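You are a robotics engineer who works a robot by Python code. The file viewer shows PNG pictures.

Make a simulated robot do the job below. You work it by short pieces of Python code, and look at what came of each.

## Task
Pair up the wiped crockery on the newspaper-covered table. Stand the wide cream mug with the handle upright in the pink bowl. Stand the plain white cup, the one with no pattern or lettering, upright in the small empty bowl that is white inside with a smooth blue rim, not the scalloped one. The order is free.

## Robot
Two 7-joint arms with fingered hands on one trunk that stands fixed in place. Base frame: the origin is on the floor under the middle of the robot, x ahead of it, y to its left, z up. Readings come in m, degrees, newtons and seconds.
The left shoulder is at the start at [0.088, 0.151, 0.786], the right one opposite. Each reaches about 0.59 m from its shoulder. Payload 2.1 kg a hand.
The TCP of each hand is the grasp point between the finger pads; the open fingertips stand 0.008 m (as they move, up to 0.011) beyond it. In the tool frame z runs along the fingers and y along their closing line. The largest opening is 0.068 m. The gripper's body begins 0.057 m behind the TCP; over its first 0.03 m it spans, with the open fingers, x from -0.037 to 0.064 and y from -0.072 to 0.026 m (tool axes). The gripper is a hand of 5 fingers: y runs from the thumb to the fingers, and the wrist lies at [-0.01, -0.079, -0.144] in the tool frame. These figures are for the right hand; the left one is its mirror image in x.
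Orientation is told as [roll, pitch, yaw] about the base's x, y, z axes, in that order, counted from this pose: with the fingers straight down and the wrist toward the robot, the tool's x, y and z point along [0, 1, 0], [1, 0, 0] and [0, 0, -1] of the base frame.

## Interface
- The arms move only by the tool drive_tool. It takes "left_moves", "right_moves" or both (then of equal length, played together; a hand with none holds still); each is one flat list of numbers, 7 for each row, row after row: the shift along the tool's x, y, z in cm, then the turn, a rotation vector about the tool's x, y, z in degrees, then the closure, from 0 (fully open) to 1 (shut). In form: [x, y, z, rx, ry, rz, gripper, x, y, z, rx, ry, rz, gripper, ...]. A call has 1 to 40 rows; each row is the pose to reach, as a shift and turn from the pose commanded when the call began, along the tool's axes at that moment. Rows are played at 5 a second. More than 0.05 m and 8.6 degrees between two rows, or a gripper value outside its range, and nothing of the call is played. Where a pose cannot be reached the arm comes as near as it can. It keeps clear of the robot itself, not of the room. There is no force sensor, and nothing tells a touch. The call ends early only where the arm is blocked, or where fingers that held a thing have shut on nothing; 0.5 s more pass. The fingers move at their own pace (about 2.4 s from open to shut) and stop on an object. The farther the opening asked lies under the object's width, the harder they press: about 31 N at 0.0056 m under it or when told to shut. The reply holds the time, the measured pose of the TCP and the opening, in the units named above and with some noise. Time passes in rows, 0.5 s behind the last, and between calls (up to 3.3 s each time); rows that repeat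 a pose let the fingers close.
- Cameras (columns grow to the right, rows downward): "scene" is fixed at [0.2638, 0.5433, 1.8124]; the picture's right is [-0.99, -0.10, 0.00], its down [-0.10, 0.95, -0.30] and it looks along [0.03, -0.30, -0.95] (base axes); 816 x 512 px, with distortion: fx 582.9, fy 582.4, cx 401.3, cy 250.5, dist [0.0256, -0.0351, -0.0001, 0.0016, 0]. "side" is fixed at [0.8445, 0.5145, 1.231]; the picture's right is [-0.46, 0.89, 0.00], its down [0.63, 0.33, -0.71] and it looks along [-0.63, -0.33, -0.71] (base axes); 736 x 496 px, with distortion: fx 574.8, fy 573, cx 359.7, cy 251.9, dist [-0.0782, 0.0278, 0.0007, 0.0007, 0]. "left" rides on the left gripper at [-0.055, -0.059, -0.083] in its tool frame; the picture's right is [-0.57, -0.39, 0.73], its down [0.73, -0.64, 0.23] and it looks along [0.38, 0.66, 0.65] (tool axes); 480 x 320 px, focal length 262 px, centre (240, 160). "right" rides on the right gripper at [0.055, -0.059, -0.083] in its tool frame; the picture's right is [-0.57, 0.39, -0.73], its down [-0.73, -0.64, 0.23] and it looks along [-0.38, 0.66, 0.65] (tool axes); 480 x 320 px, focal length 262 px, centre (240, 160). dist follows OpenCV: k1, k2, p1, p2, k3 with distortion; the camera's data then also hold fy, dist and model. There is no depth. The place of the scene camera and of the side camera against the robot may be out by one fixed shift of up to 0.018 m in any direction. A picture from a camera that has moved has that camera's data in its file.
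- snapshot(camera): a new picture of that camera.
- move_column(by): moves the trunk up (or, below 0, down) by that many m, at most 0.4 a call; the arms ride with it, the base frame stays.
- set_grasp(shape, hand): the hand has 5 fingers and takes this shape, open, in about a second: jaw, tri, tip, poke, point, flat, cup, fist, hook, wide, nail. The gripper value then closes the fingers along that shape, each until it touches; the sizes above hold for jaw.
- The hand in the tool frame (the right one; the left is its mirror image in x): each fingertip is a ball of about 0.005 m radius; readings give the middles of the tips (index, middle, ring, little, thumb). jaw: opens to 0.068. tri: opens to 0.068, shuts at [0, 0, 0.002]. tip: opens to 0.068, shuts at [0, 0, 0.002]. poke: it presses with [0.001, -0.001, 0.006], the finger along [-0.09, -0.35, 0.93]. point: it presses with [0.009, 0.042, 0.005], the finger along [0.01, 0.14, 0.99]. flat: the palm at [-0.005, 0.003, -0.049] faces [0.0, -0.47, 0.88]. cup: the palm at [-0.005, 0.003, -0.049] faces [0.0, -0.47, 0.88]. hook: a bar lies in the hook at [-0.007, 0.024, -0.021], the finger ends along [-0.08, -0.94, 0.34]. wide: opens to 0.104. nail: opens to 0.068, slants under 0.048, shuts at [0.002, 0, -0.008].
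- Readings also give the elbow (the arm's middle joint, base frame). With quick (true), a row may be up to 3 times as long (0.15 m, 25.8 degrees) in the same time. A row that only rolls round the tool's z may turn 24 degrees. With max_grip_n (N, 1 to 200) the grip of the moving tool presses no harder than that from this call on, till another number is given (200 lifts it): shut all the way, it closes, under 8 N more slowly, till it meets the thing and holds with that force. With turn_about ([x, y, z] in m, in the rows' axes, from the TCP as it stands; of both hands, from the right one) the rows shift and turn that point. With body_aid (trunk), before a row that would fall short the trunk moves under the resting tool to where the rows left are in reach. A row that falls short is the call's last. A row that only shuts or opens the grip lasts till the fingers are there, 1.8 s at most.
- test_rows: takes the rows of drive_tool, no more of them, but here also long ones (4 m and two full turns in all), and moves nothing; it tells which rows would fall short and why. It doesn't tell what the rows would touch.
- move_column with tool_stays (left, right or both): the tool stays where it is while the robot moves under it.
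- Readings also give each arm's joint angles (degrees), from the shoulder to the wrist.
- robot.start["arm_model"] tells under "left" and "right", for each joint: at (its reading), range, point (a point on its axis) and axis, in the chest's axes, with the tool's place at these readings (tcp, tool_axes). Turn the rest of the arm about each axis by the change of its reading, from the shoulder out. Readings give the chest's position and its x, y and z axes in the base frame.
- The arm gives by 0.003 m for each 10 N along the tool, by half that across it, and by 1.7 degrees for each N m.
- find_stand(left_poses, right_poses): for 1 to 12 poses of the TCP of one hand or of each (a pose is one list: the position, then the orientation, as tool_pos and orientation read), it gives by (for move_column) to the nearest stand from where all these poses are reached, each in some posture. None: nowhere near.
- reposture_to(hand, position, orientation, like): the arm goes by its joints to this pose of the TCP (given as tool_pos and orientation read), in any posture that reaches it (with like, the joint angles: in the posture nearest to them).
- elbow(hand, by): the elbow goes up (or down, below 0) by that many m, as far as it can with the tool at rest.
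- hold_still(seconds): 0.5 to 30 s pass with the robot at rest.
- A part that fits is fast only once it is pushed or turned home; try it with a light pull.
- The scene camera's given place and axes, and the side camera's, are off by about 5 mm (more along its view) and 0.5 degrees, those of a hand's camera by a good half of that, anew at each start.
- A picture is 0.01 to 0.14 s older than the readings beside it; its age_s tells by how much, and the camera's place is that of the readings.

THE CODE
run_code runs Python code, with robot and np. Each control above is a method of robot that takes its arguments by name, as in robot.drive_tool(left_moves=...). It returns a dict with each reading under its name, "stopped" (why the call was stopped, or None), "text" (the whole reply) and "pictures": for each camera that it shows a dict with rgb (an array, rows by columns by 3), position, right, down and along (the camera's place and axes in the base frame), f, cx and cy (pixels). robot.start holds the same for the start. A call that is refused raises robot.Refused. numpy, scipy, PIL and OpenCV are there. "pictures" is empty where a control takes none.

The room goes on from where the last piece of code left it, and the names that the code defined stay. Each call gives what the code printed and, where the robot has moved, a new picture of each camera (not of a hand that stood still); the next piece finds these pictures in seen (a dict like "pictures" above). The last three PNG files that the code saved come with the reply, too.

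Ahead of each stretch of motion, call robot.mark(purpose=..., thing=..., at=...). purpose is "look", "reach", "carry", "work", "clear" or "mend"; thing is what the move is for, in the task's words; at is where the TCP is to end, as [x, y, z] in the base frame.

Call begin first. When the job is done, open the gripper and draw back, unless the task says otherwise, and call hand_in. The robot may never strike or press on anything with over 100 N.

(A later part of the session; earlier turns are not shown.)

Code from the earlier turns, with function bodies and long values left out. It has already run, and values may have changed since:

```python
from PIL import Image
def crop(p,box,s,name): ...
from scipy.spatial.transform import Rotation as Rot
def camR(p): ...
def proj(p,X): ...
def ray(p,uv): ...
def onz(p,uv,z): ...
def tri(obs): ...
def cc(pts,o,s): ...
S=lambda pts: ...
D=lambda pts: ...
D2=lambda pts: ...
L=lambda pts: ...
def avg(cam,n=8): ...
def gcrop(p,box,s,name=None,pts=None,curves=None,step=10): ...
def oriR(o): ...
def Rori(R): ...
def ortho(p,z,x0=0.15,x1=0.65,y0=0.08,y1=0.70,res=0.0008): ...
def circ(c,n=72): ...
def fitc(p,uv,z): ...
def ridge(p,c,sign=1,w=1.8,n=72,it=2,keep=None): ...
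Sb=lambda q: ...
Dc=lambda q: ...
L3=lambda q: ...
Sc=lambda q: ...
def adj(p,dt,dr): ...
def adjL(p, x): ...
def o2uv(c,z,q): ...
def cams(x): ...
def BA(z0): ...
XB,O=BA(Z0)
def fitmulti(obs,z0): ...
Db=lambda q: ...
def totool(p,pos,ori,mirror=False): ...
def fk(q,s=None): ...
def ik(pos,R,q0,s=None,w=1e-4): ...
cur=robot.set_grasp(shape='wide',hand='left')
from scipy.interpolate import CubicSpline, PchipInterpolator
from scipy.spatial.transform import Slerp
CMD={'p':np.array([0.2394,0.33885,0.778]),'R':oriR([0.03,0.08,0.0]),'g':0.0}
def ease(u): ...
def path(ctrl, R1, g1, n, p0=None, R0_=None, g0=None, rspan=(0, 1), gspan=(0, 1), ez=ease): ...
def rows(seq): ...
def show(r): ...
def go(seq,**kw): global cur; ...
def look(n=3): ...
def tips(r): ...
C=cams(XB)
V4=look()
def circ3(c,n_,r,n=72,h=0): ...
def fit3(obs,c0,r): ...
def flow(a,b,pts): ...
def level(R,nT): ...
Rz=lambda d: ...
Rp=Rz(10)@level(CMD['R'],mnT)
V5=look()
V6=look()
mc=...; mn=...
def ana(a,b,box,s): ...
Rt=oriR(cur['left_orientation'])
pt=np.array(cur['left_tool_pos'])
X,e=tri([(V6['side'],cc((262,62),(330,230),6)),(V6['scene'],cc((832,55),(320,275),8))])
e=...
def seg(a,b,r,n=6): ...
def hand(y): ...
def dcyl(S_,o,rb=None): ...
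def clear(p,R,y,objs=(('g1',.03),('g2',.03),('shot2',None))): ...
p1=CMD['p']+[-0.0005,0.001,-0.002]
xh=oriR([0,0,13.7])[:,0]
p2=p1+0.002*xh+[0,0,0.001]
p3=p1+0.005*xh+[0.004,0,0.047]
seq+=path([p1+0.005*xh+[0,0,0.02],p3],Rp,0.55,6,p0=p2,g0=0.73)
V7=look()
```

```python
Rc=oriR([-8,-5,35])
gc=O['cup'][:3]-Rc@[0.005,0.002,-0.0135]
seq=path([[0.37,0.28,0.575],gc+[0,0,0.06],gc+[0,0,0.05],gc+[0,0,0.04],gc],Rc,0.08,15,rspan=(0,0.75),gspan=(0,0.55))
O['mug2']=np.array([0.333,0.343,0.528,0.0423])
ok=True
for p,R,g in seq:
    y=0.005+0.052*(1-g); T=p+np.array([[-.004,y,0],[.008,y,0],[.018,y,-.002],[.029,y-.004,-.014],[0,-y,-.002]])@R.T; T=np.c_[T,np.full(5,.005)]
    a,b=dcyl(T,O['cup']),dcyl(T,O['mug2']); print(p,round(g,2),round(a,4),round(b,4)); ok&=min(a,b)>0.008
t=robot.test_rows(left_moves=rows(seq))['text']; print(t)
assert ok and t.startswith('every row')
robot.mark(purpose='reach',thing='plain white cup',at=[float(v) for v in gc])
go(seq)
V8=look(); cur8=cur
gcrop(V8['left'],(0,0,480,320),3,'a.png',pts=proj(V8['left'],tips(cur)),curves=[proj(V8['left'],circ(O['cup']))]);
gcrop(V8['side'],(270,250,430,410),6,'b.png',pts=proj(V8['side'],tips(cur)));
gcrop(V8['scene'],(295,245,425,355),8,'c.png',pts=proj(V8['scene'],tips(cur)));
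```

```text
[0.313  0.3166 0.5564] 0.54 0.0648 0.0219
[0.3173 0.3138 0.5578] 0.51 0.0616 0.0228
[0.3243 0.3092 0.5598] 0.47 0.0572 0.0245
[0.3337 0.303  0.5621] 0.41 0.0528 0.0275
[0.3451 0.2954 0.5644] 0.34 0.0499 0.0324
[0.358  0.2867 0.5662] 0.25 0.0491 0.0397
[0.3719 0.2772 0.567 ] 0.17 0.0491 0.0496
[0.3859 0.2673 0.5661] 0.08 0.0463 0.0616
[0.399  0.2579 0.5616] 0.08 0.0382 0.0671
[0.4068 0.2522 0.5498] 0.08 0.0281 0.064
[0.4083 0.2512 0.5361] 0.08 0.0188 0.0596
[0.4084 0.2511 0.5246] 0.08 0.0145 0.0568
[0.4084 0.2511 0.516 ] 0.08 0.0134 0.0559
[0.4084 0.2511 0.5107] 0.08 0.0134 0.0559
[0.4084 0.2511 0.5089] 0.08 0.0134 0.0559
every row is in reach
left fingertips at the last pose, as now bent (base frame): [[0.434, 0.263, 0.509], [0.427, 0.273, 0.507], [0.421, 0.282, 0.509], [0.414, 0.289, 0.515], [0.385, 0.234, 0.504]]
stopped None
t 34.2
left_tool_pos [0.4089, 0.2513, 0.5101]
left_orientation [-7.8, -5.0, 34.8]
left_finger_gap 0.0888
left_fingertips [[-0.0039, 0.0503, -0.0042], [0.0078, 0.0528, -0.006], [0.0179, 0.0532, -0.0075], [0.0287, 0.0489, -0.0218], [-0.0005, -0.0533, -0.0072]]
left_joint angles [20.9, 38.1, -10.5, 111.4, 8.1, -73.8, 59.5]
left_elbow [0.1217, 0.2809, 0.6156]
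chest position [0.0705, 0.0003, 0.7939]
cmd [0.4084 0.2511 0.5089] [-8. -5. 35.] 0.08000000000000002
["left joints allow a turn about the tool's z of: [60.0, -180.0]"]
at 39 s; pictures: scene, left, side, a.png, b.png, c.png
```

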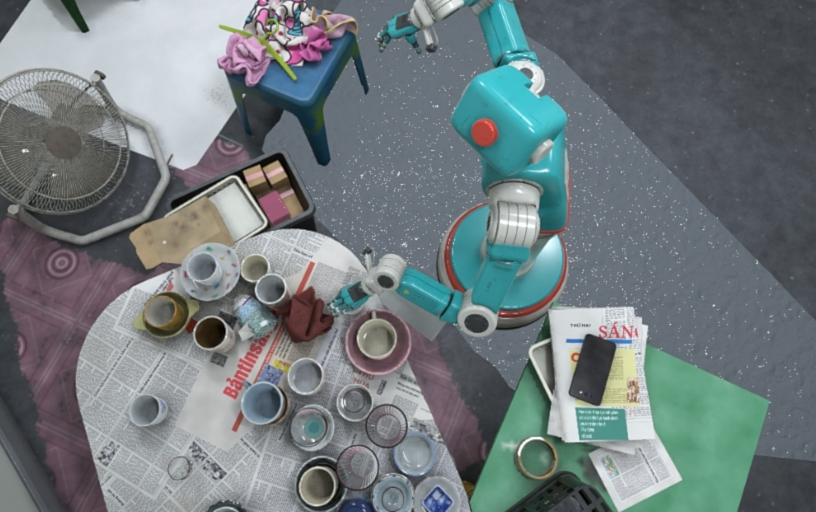

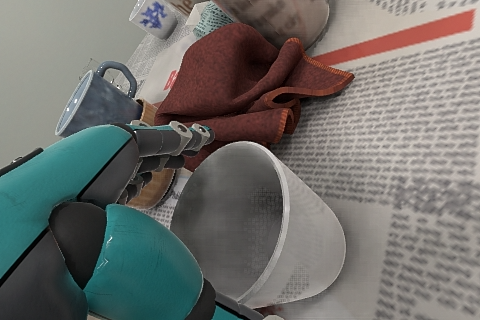

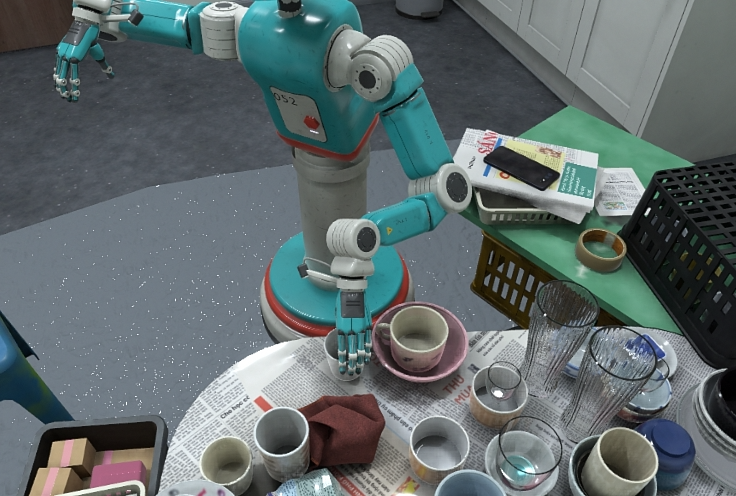

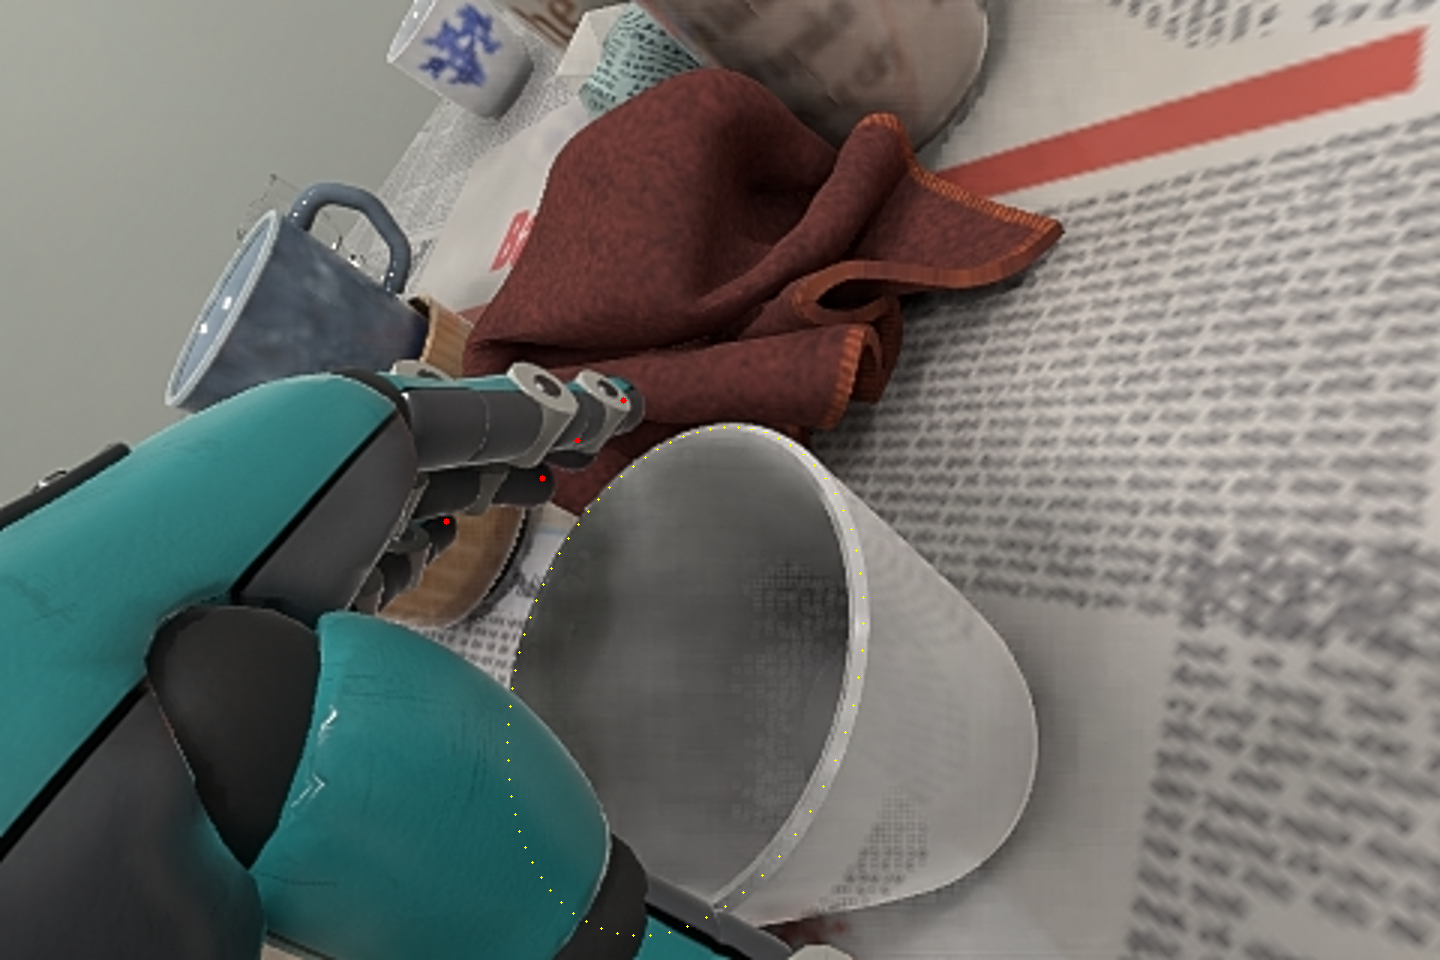

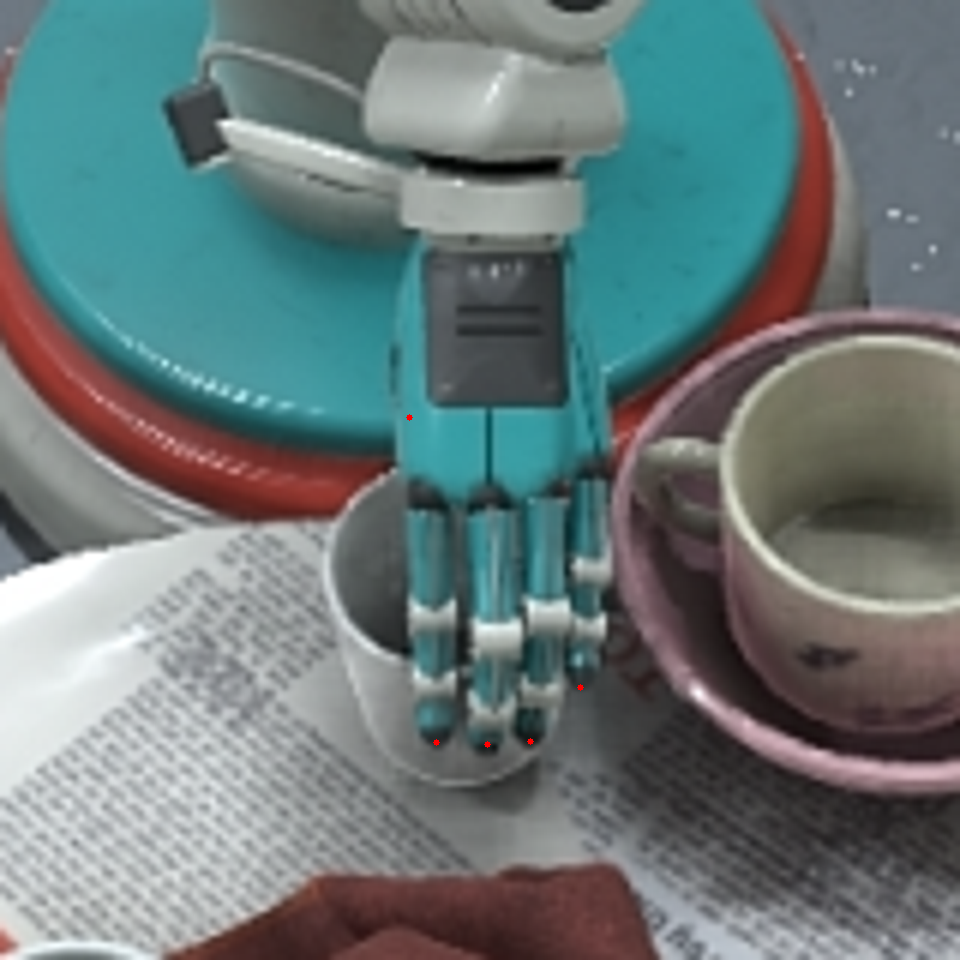

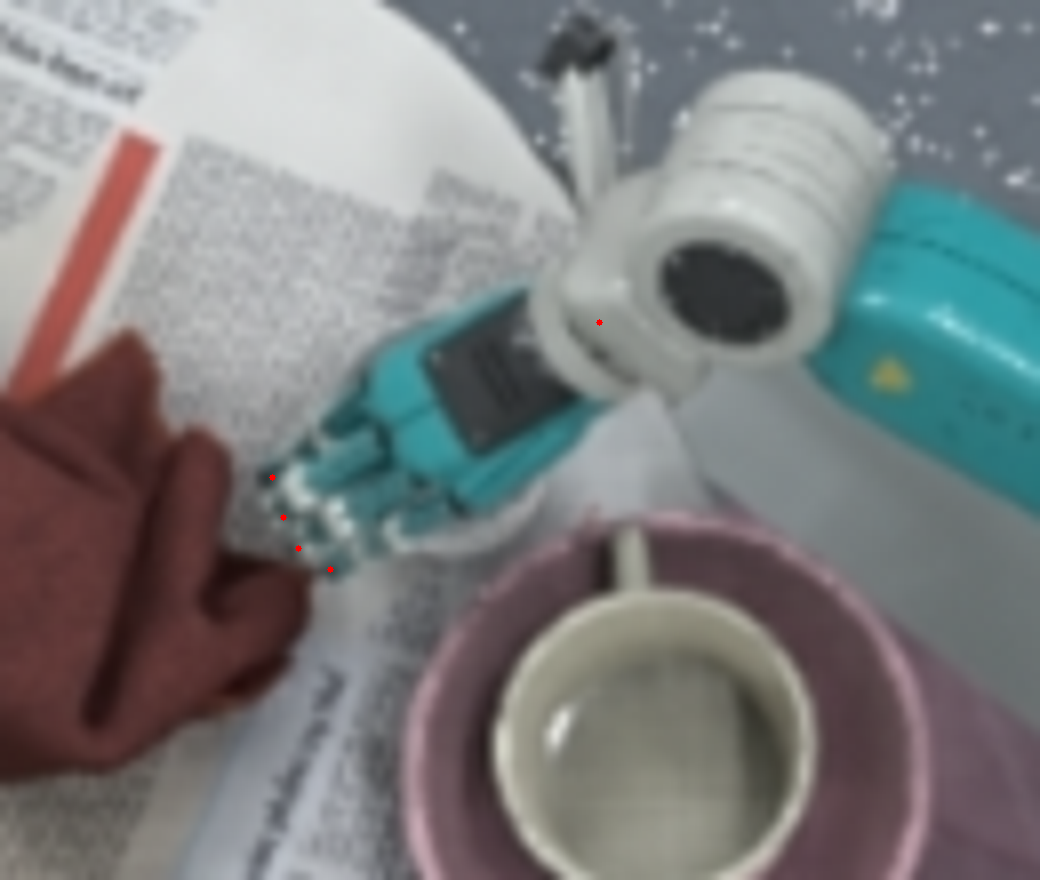

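```python
g2_=gc+[0,0,-0.0015]
go([(gc+[0,0,-0.001],Rc,0.16),(g2_,Rc,0.24),(g2_,Rc,1.0)],max_grip_n=12)
V9=look(); cur9=cur
gcrop(V9['left'],(0,0,480,320),3,'a.png',pts=proj(V9['left'],tips(cur)),curves=[proj(V9['left'],circ(O['cup']))]);
gcrop(V9['side'],(290,290,410,400),8,'b.png',pts=proj(V9['side'],tips(cur)),curves=[proj(V9['side'],circ(O['cup']))]);
T=tips(cur); print(np.hypot(*(T[:,:2]-O['cup'][:2]).T),T[:,2]-O['cup'][2])
```

```text
stopped None
t 43.5
left_tool_pos [0.4089, 0.2513, 0.5068]
left_orientation [-7.8, -5.1, 34.8]
left_finger_gap 0.0578
left_fingertips [[-0.0046, 0.0338, 0.0028], [0.0067, 0.0348, 0.0018], [0.0178, 0.0322, 0.0005], [0.0277, 0.0325, -0.0096], [-0.0011, -0.0328, 0.0019]]
left_joint angles [21.1, 37.9, -10.6, 110.9, 7.8, -73.4, 59.5]
left_elbow [0.1247, 0.281, 0.6133]
chest position [0.0704, 0.0003, 0.7939]
cmd [0.4084 0.2511 0.5074] [-8. -5. 35.] 1.0
["left joints allow a turn about the tool's z of: [60.0, -170.0]"]
[0.0355 0.0346 0.0337 0.0384 0.0339] [-0.014  -0.0145 -0.0149 -0.0063 -0.0195]
at 43 s; pictures: scene, left, side, a.png, b.png
```

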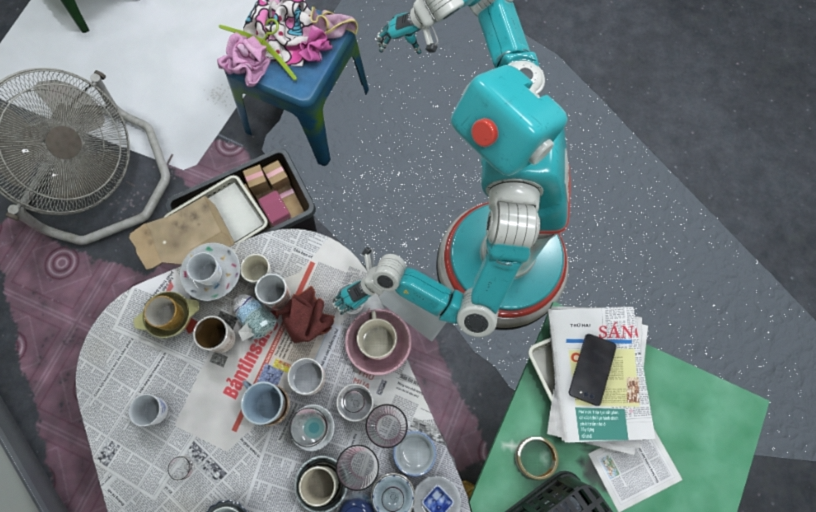

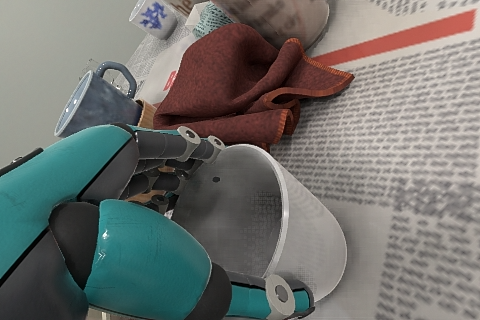

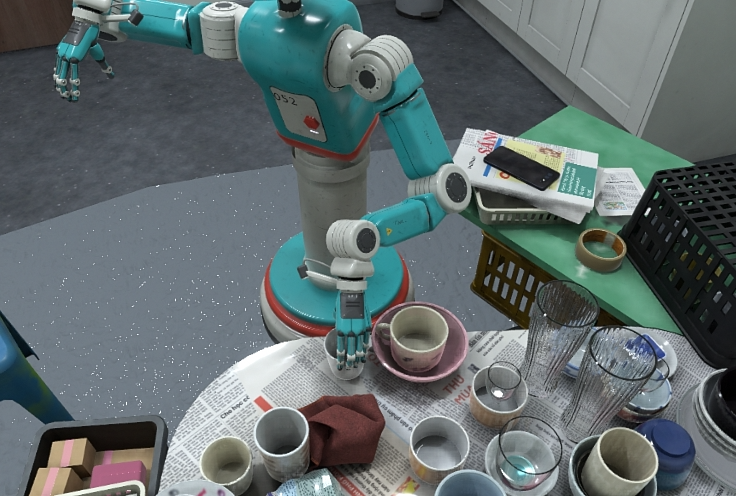

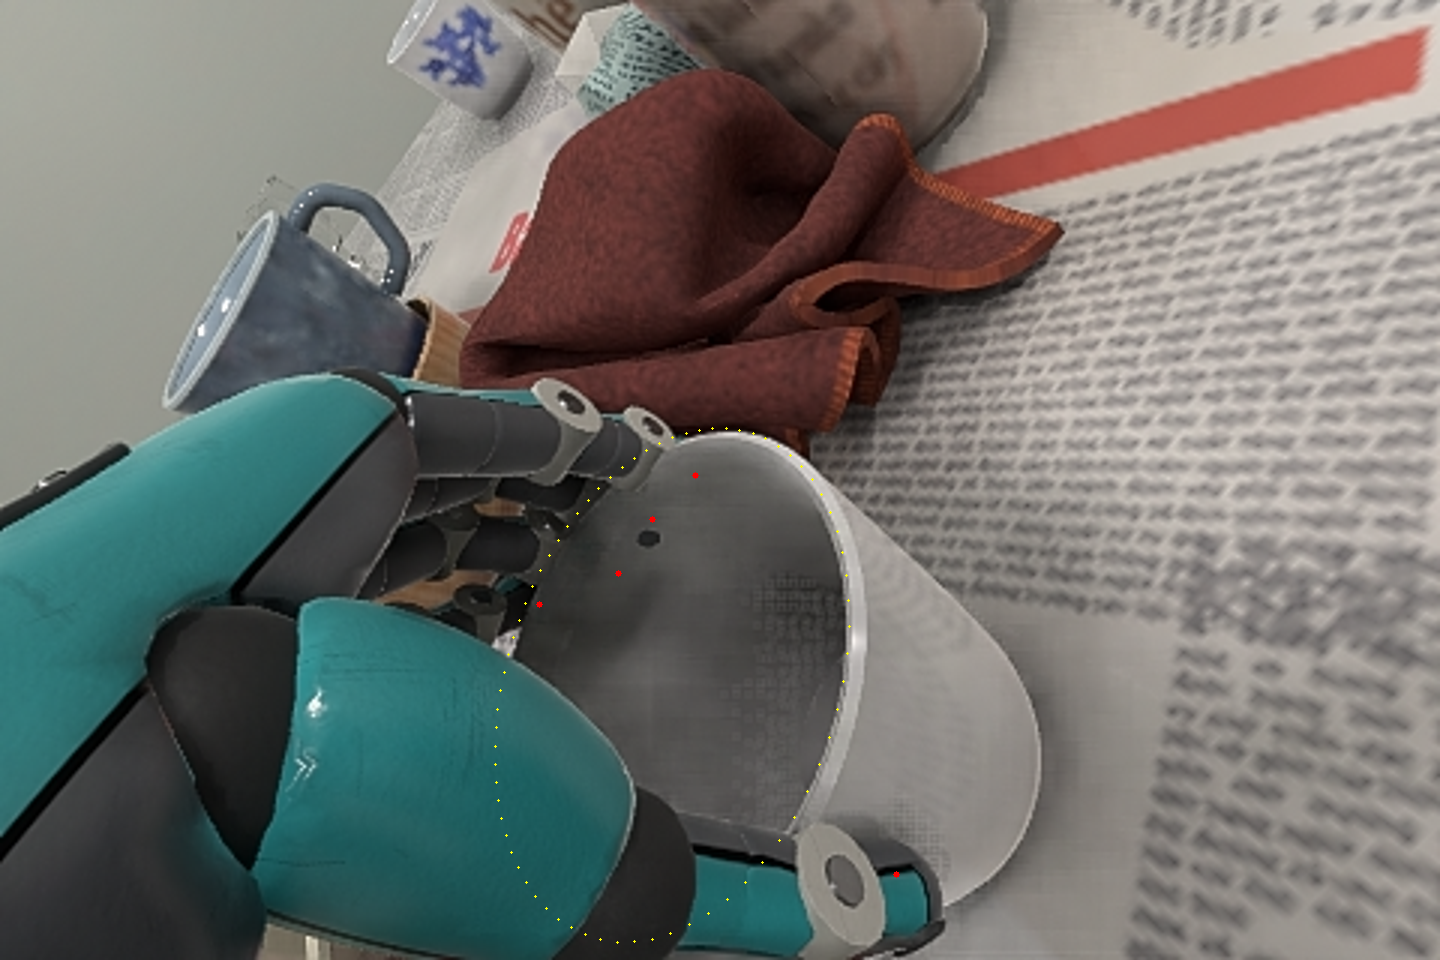

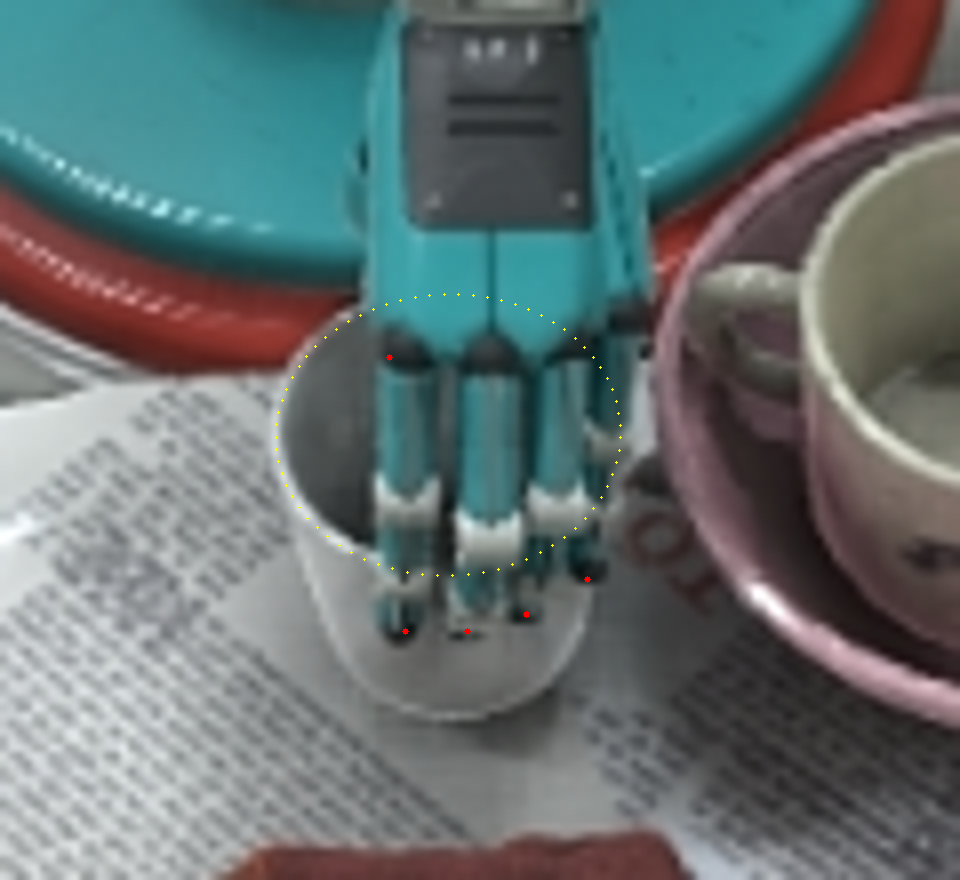

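```python
Rb=oriR([-8,-5,50])
robot.mark(purpose='carry',thing='plain white cup',at=[0.233,0.571,0.513])
go(path([g2_+[0,0,0.035]],Rc,1.0,5))
V10=look(); cur10=cur
Image.fromarray(ana(V9['left'],V10['left'],(150,110,370,320),5)).save('a.png')
Rt=oriR(cur['left_orientation']); pt=np.array(cur['left_tool_pos'])
R9=oriR(cur9['left_orientation']); ccT=R9.T@(O['cup'][:3]-np.array(cur9['left_tool_pos'])); cnT=R9.T@[0,0,1.]
rim=circ3(pt+Rt@ccT,Rt@cnT,0.0319); bt=circ3(pt+Rt@ccT,Rt@cnT,0.0242,h=-0.063)
gcrop(V10['left'],(0,0,480,320),3,'b.png',curves=[proj(V10['left'],rim),proj(V10['left'],bt)]);
gcrop(V10['side'],(290,280,410,390),8,'c.png',curves=[proj(V10['side'],rim),proj(V10['side'],bt)]);
```

```text
stopped None
t 44.9
left_tool_pos [0.4082, 0.2521, 0.542]
left_orientation [-7.9, -5.0, 34.7]
left_finger_gap 0.0575
left_fingertips [[-0.0045, 0.034, 0.0036], [0.0073, 0.0347, 0.0031], [0.0178, 0.0322, 0.0005], [0.0282, 0.0303, -0.0089], [0.0005, -0.0327, 0.0025]]
left_joint angles [23.9, 40.0, -8.3, 117.1, 12.1, -81.8, 58.2]
left_elbow [0.1311, 0.2874, 0.6203]
chest position [0.0706, 0.0003, 0.7939]
cmd [0.4084 0.2511 0.5424] [-8. -5. 35.] 1.0
["left joints allow a turn about the tool's z of: [220.0, -190.0]"]
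at 45 s; pictures: scene, left, side, a.png, b.png, c.png
```

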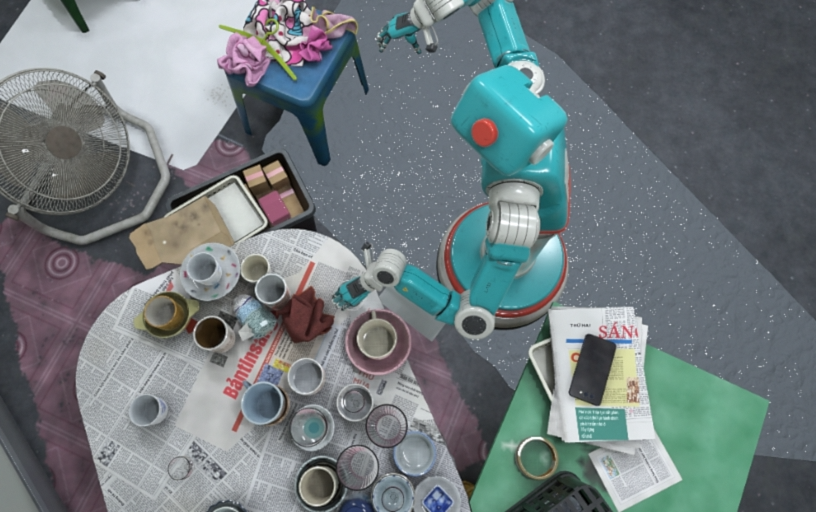

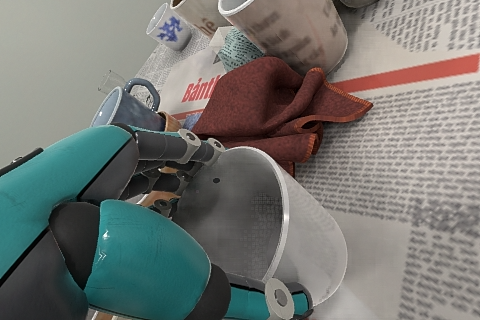

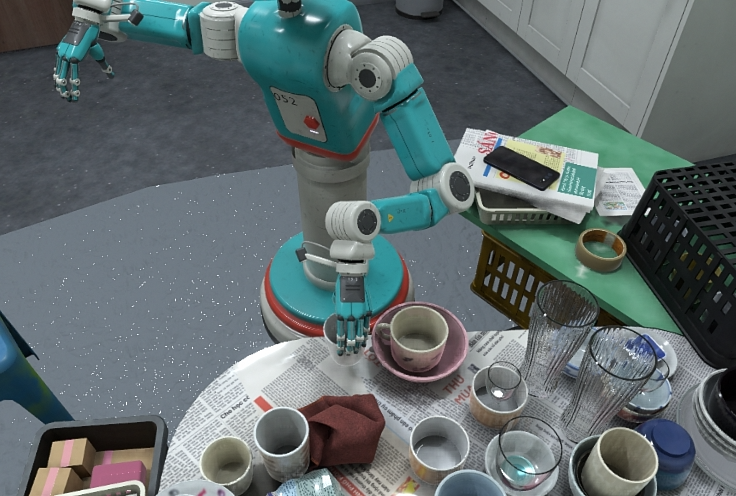

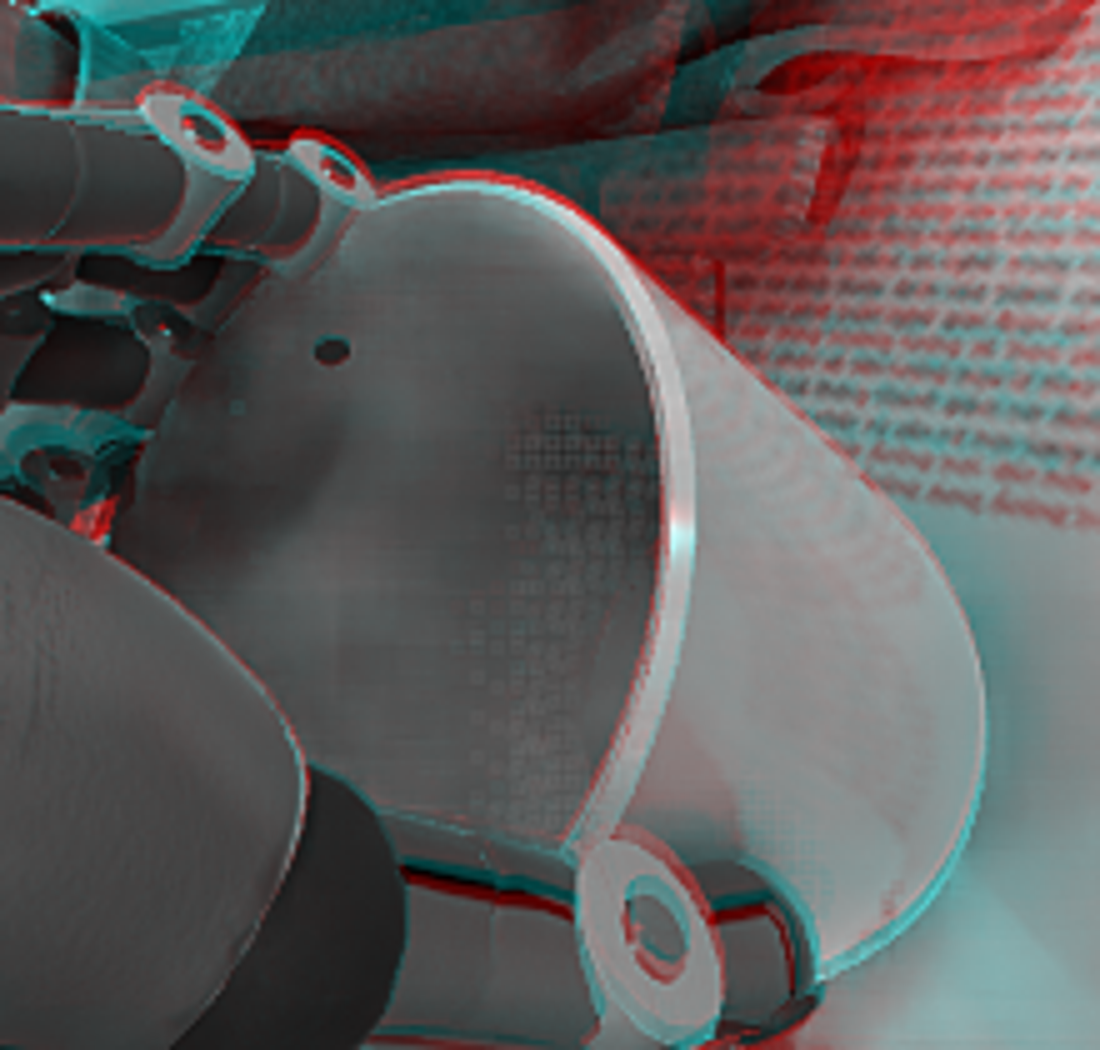

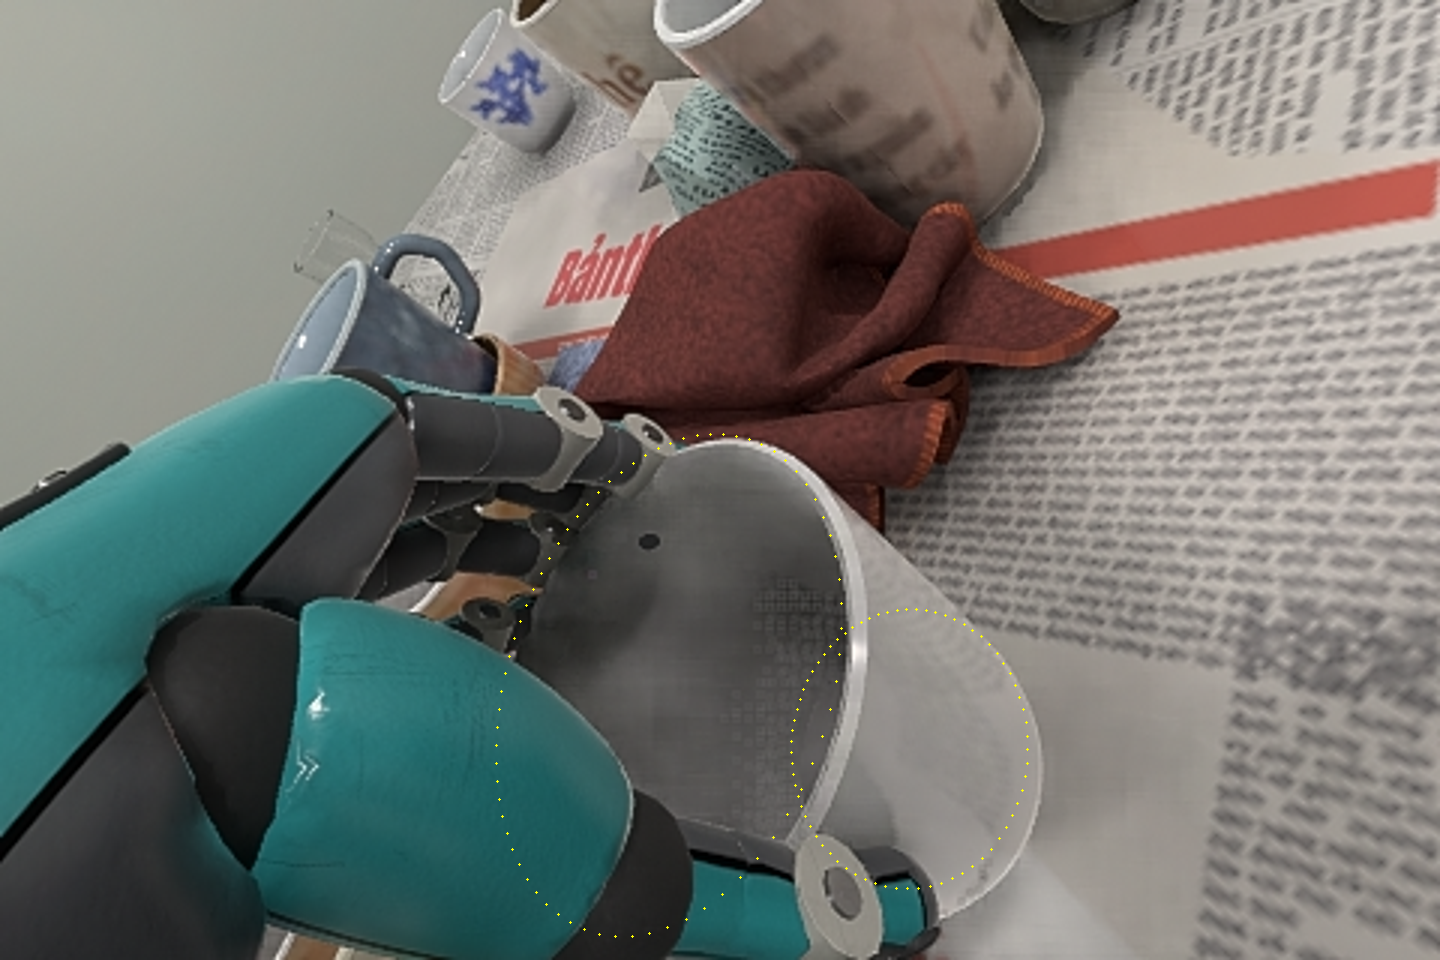

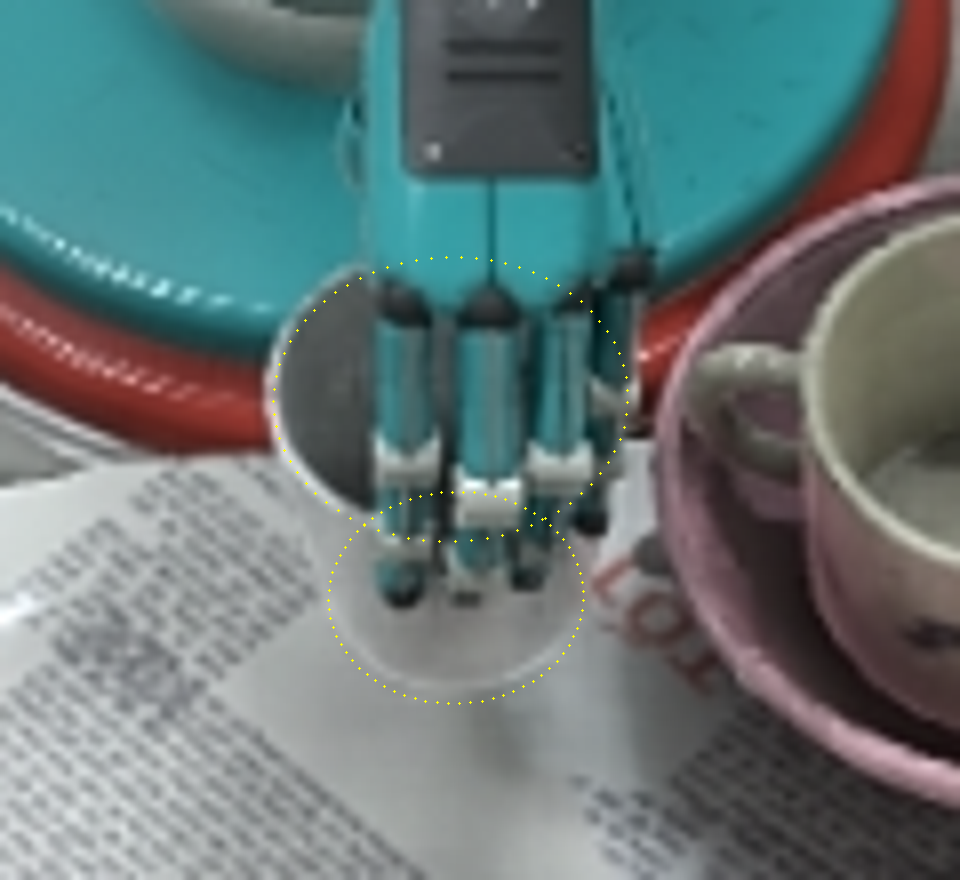

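```python
def spline(way,R1,g1,n,rspan=(0,1),gspan=(0,1),ez=ease):
    Q=np.array([CMD['p']]+list(way),float); s=np.r_[0,np.cumsum(np.linalg.norm(np.diff(Q,axis=0),axis=1))]; s/=s[-1]
    cs=PchipInterpolator(s,Q); sl=Slerp([0,1],Rot.from_matrix([CMD['R'],R1])); out=[]
    for k in range(1,n+1):
        u=ez(k/n); f=lambda sp:float(np.clip((u-sp[0])/(sp[1]-sp[0]),0,1))
        out.append((cs(u),sl(f(rspan)).as_matrix(),CMD['g']+(g1-CMD['g'])*f(gspan)))
    return out
pb=np.r_[O['blue'][:2],O['cup'][2]+0.006]-Rb@ccT; print(pb)
hb=pb+[-0.020,0.003,0.056]
seq=spline([[0.404,0.255,0.578],[0.375,0.277,0.606],[0.29,0.355,0.612],[0.215,0.44,0.603],[0.186,0.505,0.592],[0.192,0.555,0.580],hb],Rb,1.0,27,rspan=(0.05,0.65))
def cupS(p,R):
    c=p+R@ccT; n_=R@cnT; X=np.vstack([circ3(c,n_,0.0335,24),circ3(c,n_,0.026,24,h=-0.069)]); return np.c_[X,np.zeros(len(X))]
for p,R,g in seq:
    S_=cupS(p,R); print(p,clear(p,R,0.036),{n:int(1000*dcyl(S_,O[n])) for n in('mug2','pink','g1','blue','shot2')})
print(robot.test_rows(left_moves=rows(seq+[(pb+[0,0,0.03],Rb,1),(pb,Rb,1)]))['text'])
```

```text
[0.233  0.5712 0.5128]
[0.4084 0.2511 0.5442] {'fing': 215, 'thumb': 253, 'palm': 215, 'cam': 263, 'wrist': 217} {'mug2': 42, 'pink': 14, 'g1': 220, 'blue': 292, 'shot2': 374}
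[0.4083 0.2512 0.5495] {'fing': 215, 'thumb': 253, 'palm': 215, 'cam': 263, 'wrist': 217} {'mug2': 42, 'pink': 14, 'g1': 220, 'blue': 293, 'shot2': 374}
[0.4076 0.2518 0.5578] {'fing': 214, 'thumb': 252, 'palm': 213, 'cam': 263, 'wrist': 217} {'mug2': 41, 'pink': 13, 'g1': 219, 'blue': 292, 'shot2': 373}
[0.4061 0.2531 0.5684] {'fing': 211, 'thumb': 249, 'palm': 211, 'cam': 263, 'wrist': 217} {'mug2': 39, 'pink': 18, 'g1': 217, 'blue': 290, 'shot2': 372}
[0.4035 0.2554 0.5797] {'fing': 207, 'thumb': 246, 'palm': 207, 'cam': 263, 'wrist': 216} {'mug2': 36, 'pink': 26, 'g1': 214, 'blue': 288, 'shot2': 370}
[0.3954 0.2615 0.5924] {'fing': 198, 'thumb': 238, 'palm': 198, 'cam': 260, 'wrist': 212} {'mug2': 28, 'pink': 38, 'g1': 206, 'blue': 280, 'shot2': 364}
[0.3815 0.2719 0.6036] {'fing': 184, 'thumb': 226, 'palm': 185, 'cam': 252, 'wrist': 204} {'mug2': 23, 'pink': 49, 'g1': 191, 'blue': 267, 'shot2': 352}
[0.3669 0.2837 0.6072] {'fing': 168, 'thumb': 212, 'palm': 170, 'cam': 241, 'wrist': 193} {'mug2': 24, 'pink': 52, 'g1': 175, 'blue': 251, 'shot2': 338}
[0.3505 0.2978 0.6091] {'fing': 149, 'thumb': 196, 'palm': 153, 'cam': 228, 'wrist': 180} {'mug2': 26, 'pink': 54, 'g1': 157, 'blue': 233, 'shot2': 321}
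[0.3322 0.3142 0.6106] {'fing': 128, 'thumb': 178, 'palm': 135, 'cam': 214, 'wrist': 166} {'mug2': 28, 'pink': 56, 'g1': 137, 'blue': 212, 'shot2': 301}
[0.3129 0.3323 0.6116] {'fing': 106, 'thumb': 160, 'palm': 117, 'cam': 200, 'wrist': 152} {'mug2': 29, 'pink': 57, 'g1': 117, 'blue': 189, 'shot2': 281}
[0.2936 0.3513 0.612 ] {'fing': 84, 'thumb': 143, 'palm': 100, 'cam': 187, 'wrist': 139} {'mug2': 29, 'pink': 57, 'g1': 97, 'blue': 167, 'shot2': 260}
[0.2746 0.3704 0.6115] {'fing': 66, 'thumb': 127, 'palm': 86, 'cam': 175, 'wrist': 128} {'mug2': 29, 'pink': 57, 'g1': 80, 'blue': 146, 'shot2': 240}
[0.2552 0.39   0.6097] {'fing': 51, 'thumb': 114, 'palm': 75, 'cam': 165, 'wrist': 119} {'mug2': 39, 'pink': 55, 'g1': 64, 'blue': 125, 'shot2': 221}
[0.2369 0.41   0.6071] {'fing': 43, 'thumb': 103, 'palm': 69, 'cam': 156, 'wrist': 113} {'mug2': 59, 'pink': 56, 'g1': 53, 'blue': 105, 'shot2': 203}
[0.2211 0.4305 0.6043] {'fing': 34, 'thumb': 94, 'palm': 61, 'cam': 149, 'wrist': 108} {'mug2': 82, 'pink': 66, 'g1': 44, 'blue': 87, 'shot2': 185}
[0.2078 0.4516 0.6014] {'fing': 30, 'thumb': 87, 'palm': 54, 'cam': 136, 'wrist': 103} {'mug2': 104, 'pink': 82, 'g1': 38, 'blue': 70, 'shot2': 168}
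[0.1952 0.4733 0.5979] {'fing': 28, 'thumb': 83, 'palm': 52, 'cam': 124, 'wrist': 101} {'mug2': 127, 'pink': 100, 'g1': 37, 'blue': 57, 'shot2': 152}
[0.1872 0.4943 0.5941] {'fing': 31, 'thumb': 80, 'palm': 51, 'cam': 113, 'wrist': 99} {'mug2': 147, 'pink': 118, 'g1': 37, 'blue': 45, 'shot2': 136}
[0.1862 0.5141 0.5902] {'fing': 32, 'thumb': 74, 'palm': 48, 'cam': 99, 'wrist': 94} {'mug2': 162, 'pink': 131, 'g1': 34, 'blue': 38, 'shot2': 119}
[0.1879 0.5333 0.5862] {'fing': 36, 'thumb': 69, 'palm': 47, 'cam': 86, 'wrist': 88} {'mug2': 176, 'pink': 144, 'g1': 33, 'blue': 34, 'shot2': 102}
[0.1905 0.5487 0.5822] {'fing': 40, 'thumb': 66, 'palm': 47, 'cam': 75, 'wrist': 84} {'mug2': 187, 'pink': 153, 'g1': 32, 'blue': 30, 'shot2': 87}
[0.194  0.5592 0.5782] {'fing': 44, 'thumb': 63, 'palm': 48, 'cam': 66, 'wrist': 80} {'mug2': 193, 'pink': 159, 'g1': 32, 'blue': 26, 'shot2': 77}
[0.2008 0.5663 0.5744] {'fing': 43, 'thumb': 58, 'palm': 45, 'cam': 56, 'wrist': 73} {'mug2': 196, 'pink': 161, 'g1': 28, 'blue': 22, 'shot2': 67}
[0.2074 0.5709 0.5714] {'fing': 42, 'thumb': 53, 'palm': 41, 'cam': 47, 'wrist': 67} {'mug2': 196, 'pink': 161, 'g1': 24, 'blue': 19, 'shot2': 59}
[0.2116 0.5734 0.5695] {'fing': 40, 'thumb': 49, 'palm': 39, 'cam': 42, 'wrist': 63} {'mug2': 197, 'pink': 161, 'g1': 22, 'blue': 17, 'shot2': 55}
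[0.213  0.5742 0.5688] {'fing': 40, 'thumb': 48, 'palm': 39, 'cam': 40, 'wrist': 62} {'mug2': 197, 'pink': 161, 'g1': 21, 'blue': 16, 'shot2': 54}
every row is in reach
left fingertips at the last pose, as now bent (base frame): [[0.258, 0.594, 0.513], [0.249, 0.602, 0.512], [0.241, 0.607, 0.513], [0.23, 0.612, 0.52], [0.212, 0.545, 0.508]]
at 45 s; pictures: scene, side
```

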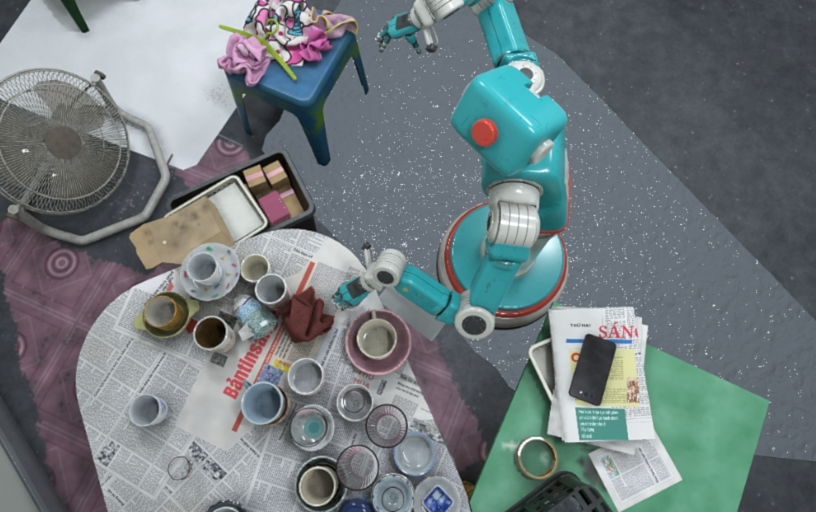

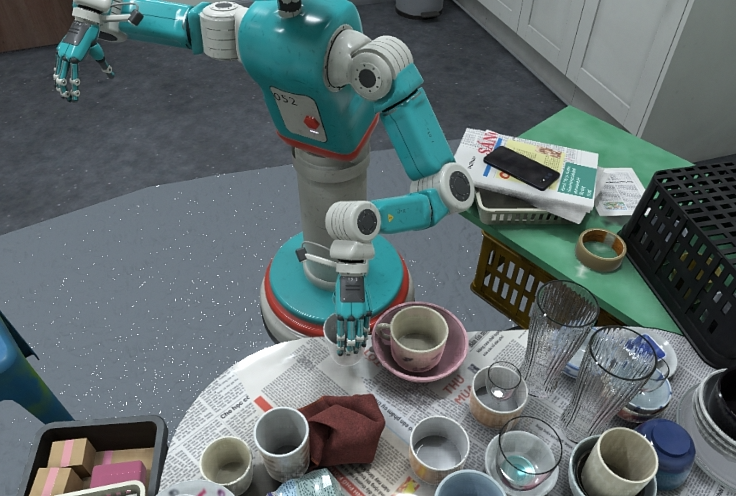

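```python
robot.mark(purpose='carry',thing='plain white cup',at=[float(v) for v in pb])
go(seq)
V11=look(); cur11=cur
Rt=oriR(cur['left_orientation']); pt=np.array(cur['left_tool_pos'])
rim=circ3(pt+Rt@ccT,Rt@cnT,0.0319); bt=circ3(pt+Rt@ccT,Rt@cnT,0.0242,h=-0.063)
gcrop(V11['left'],(0,0,480,320),3,'a.png',curves=[proj(V11['left'],c) for c in(rim,bt,circ(O['blue']),circ(O['shot2']),circ(O['scal']))]);
gcrop(V11['side'],(480,220,680,420),5,'b.png',curves=[proj(V11['side'],c) for c in(rim,circ(O['g1']))]);
gcrop(V11['scene'],(340,380,480,512),8,'c.png',curves=[proj(V11['scene'],c) for c in(rim,circ(O['g1']))]);
```

```text
stopped None
t 50.5
left_tool_pos [0.2127, 0.5755, 0.5688]
left_orientation [-7.9, -5.3, 49.9]
left_finger_gap 0.0567
left_fingertips [[-0.0045, 0.034, 0.0036], [0.0073, 0.0347, 0.0031], [0.0178, 0.0322, 0.0005], [0.0282, 0.0303, -0.0089], [0.0005, -0.0327, 0.0025]]
left_joint angles [-8.3, 52.9, 67.3, 62.9, 60.1, -60.7, -11.5]
left_elbow [0.0463, 0.3403, 0.6824]
chest position [0.0702, 0.0008, 0.7939]
cmd [0.213  0.5742 0.5688] [-8. -5. 50.] 1.0
["left joints allow a turn about the tool's z of: [30.0, -100.0]"]
at 51 s; pictures: scene, left, side, a.png, b.png, c.png
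```

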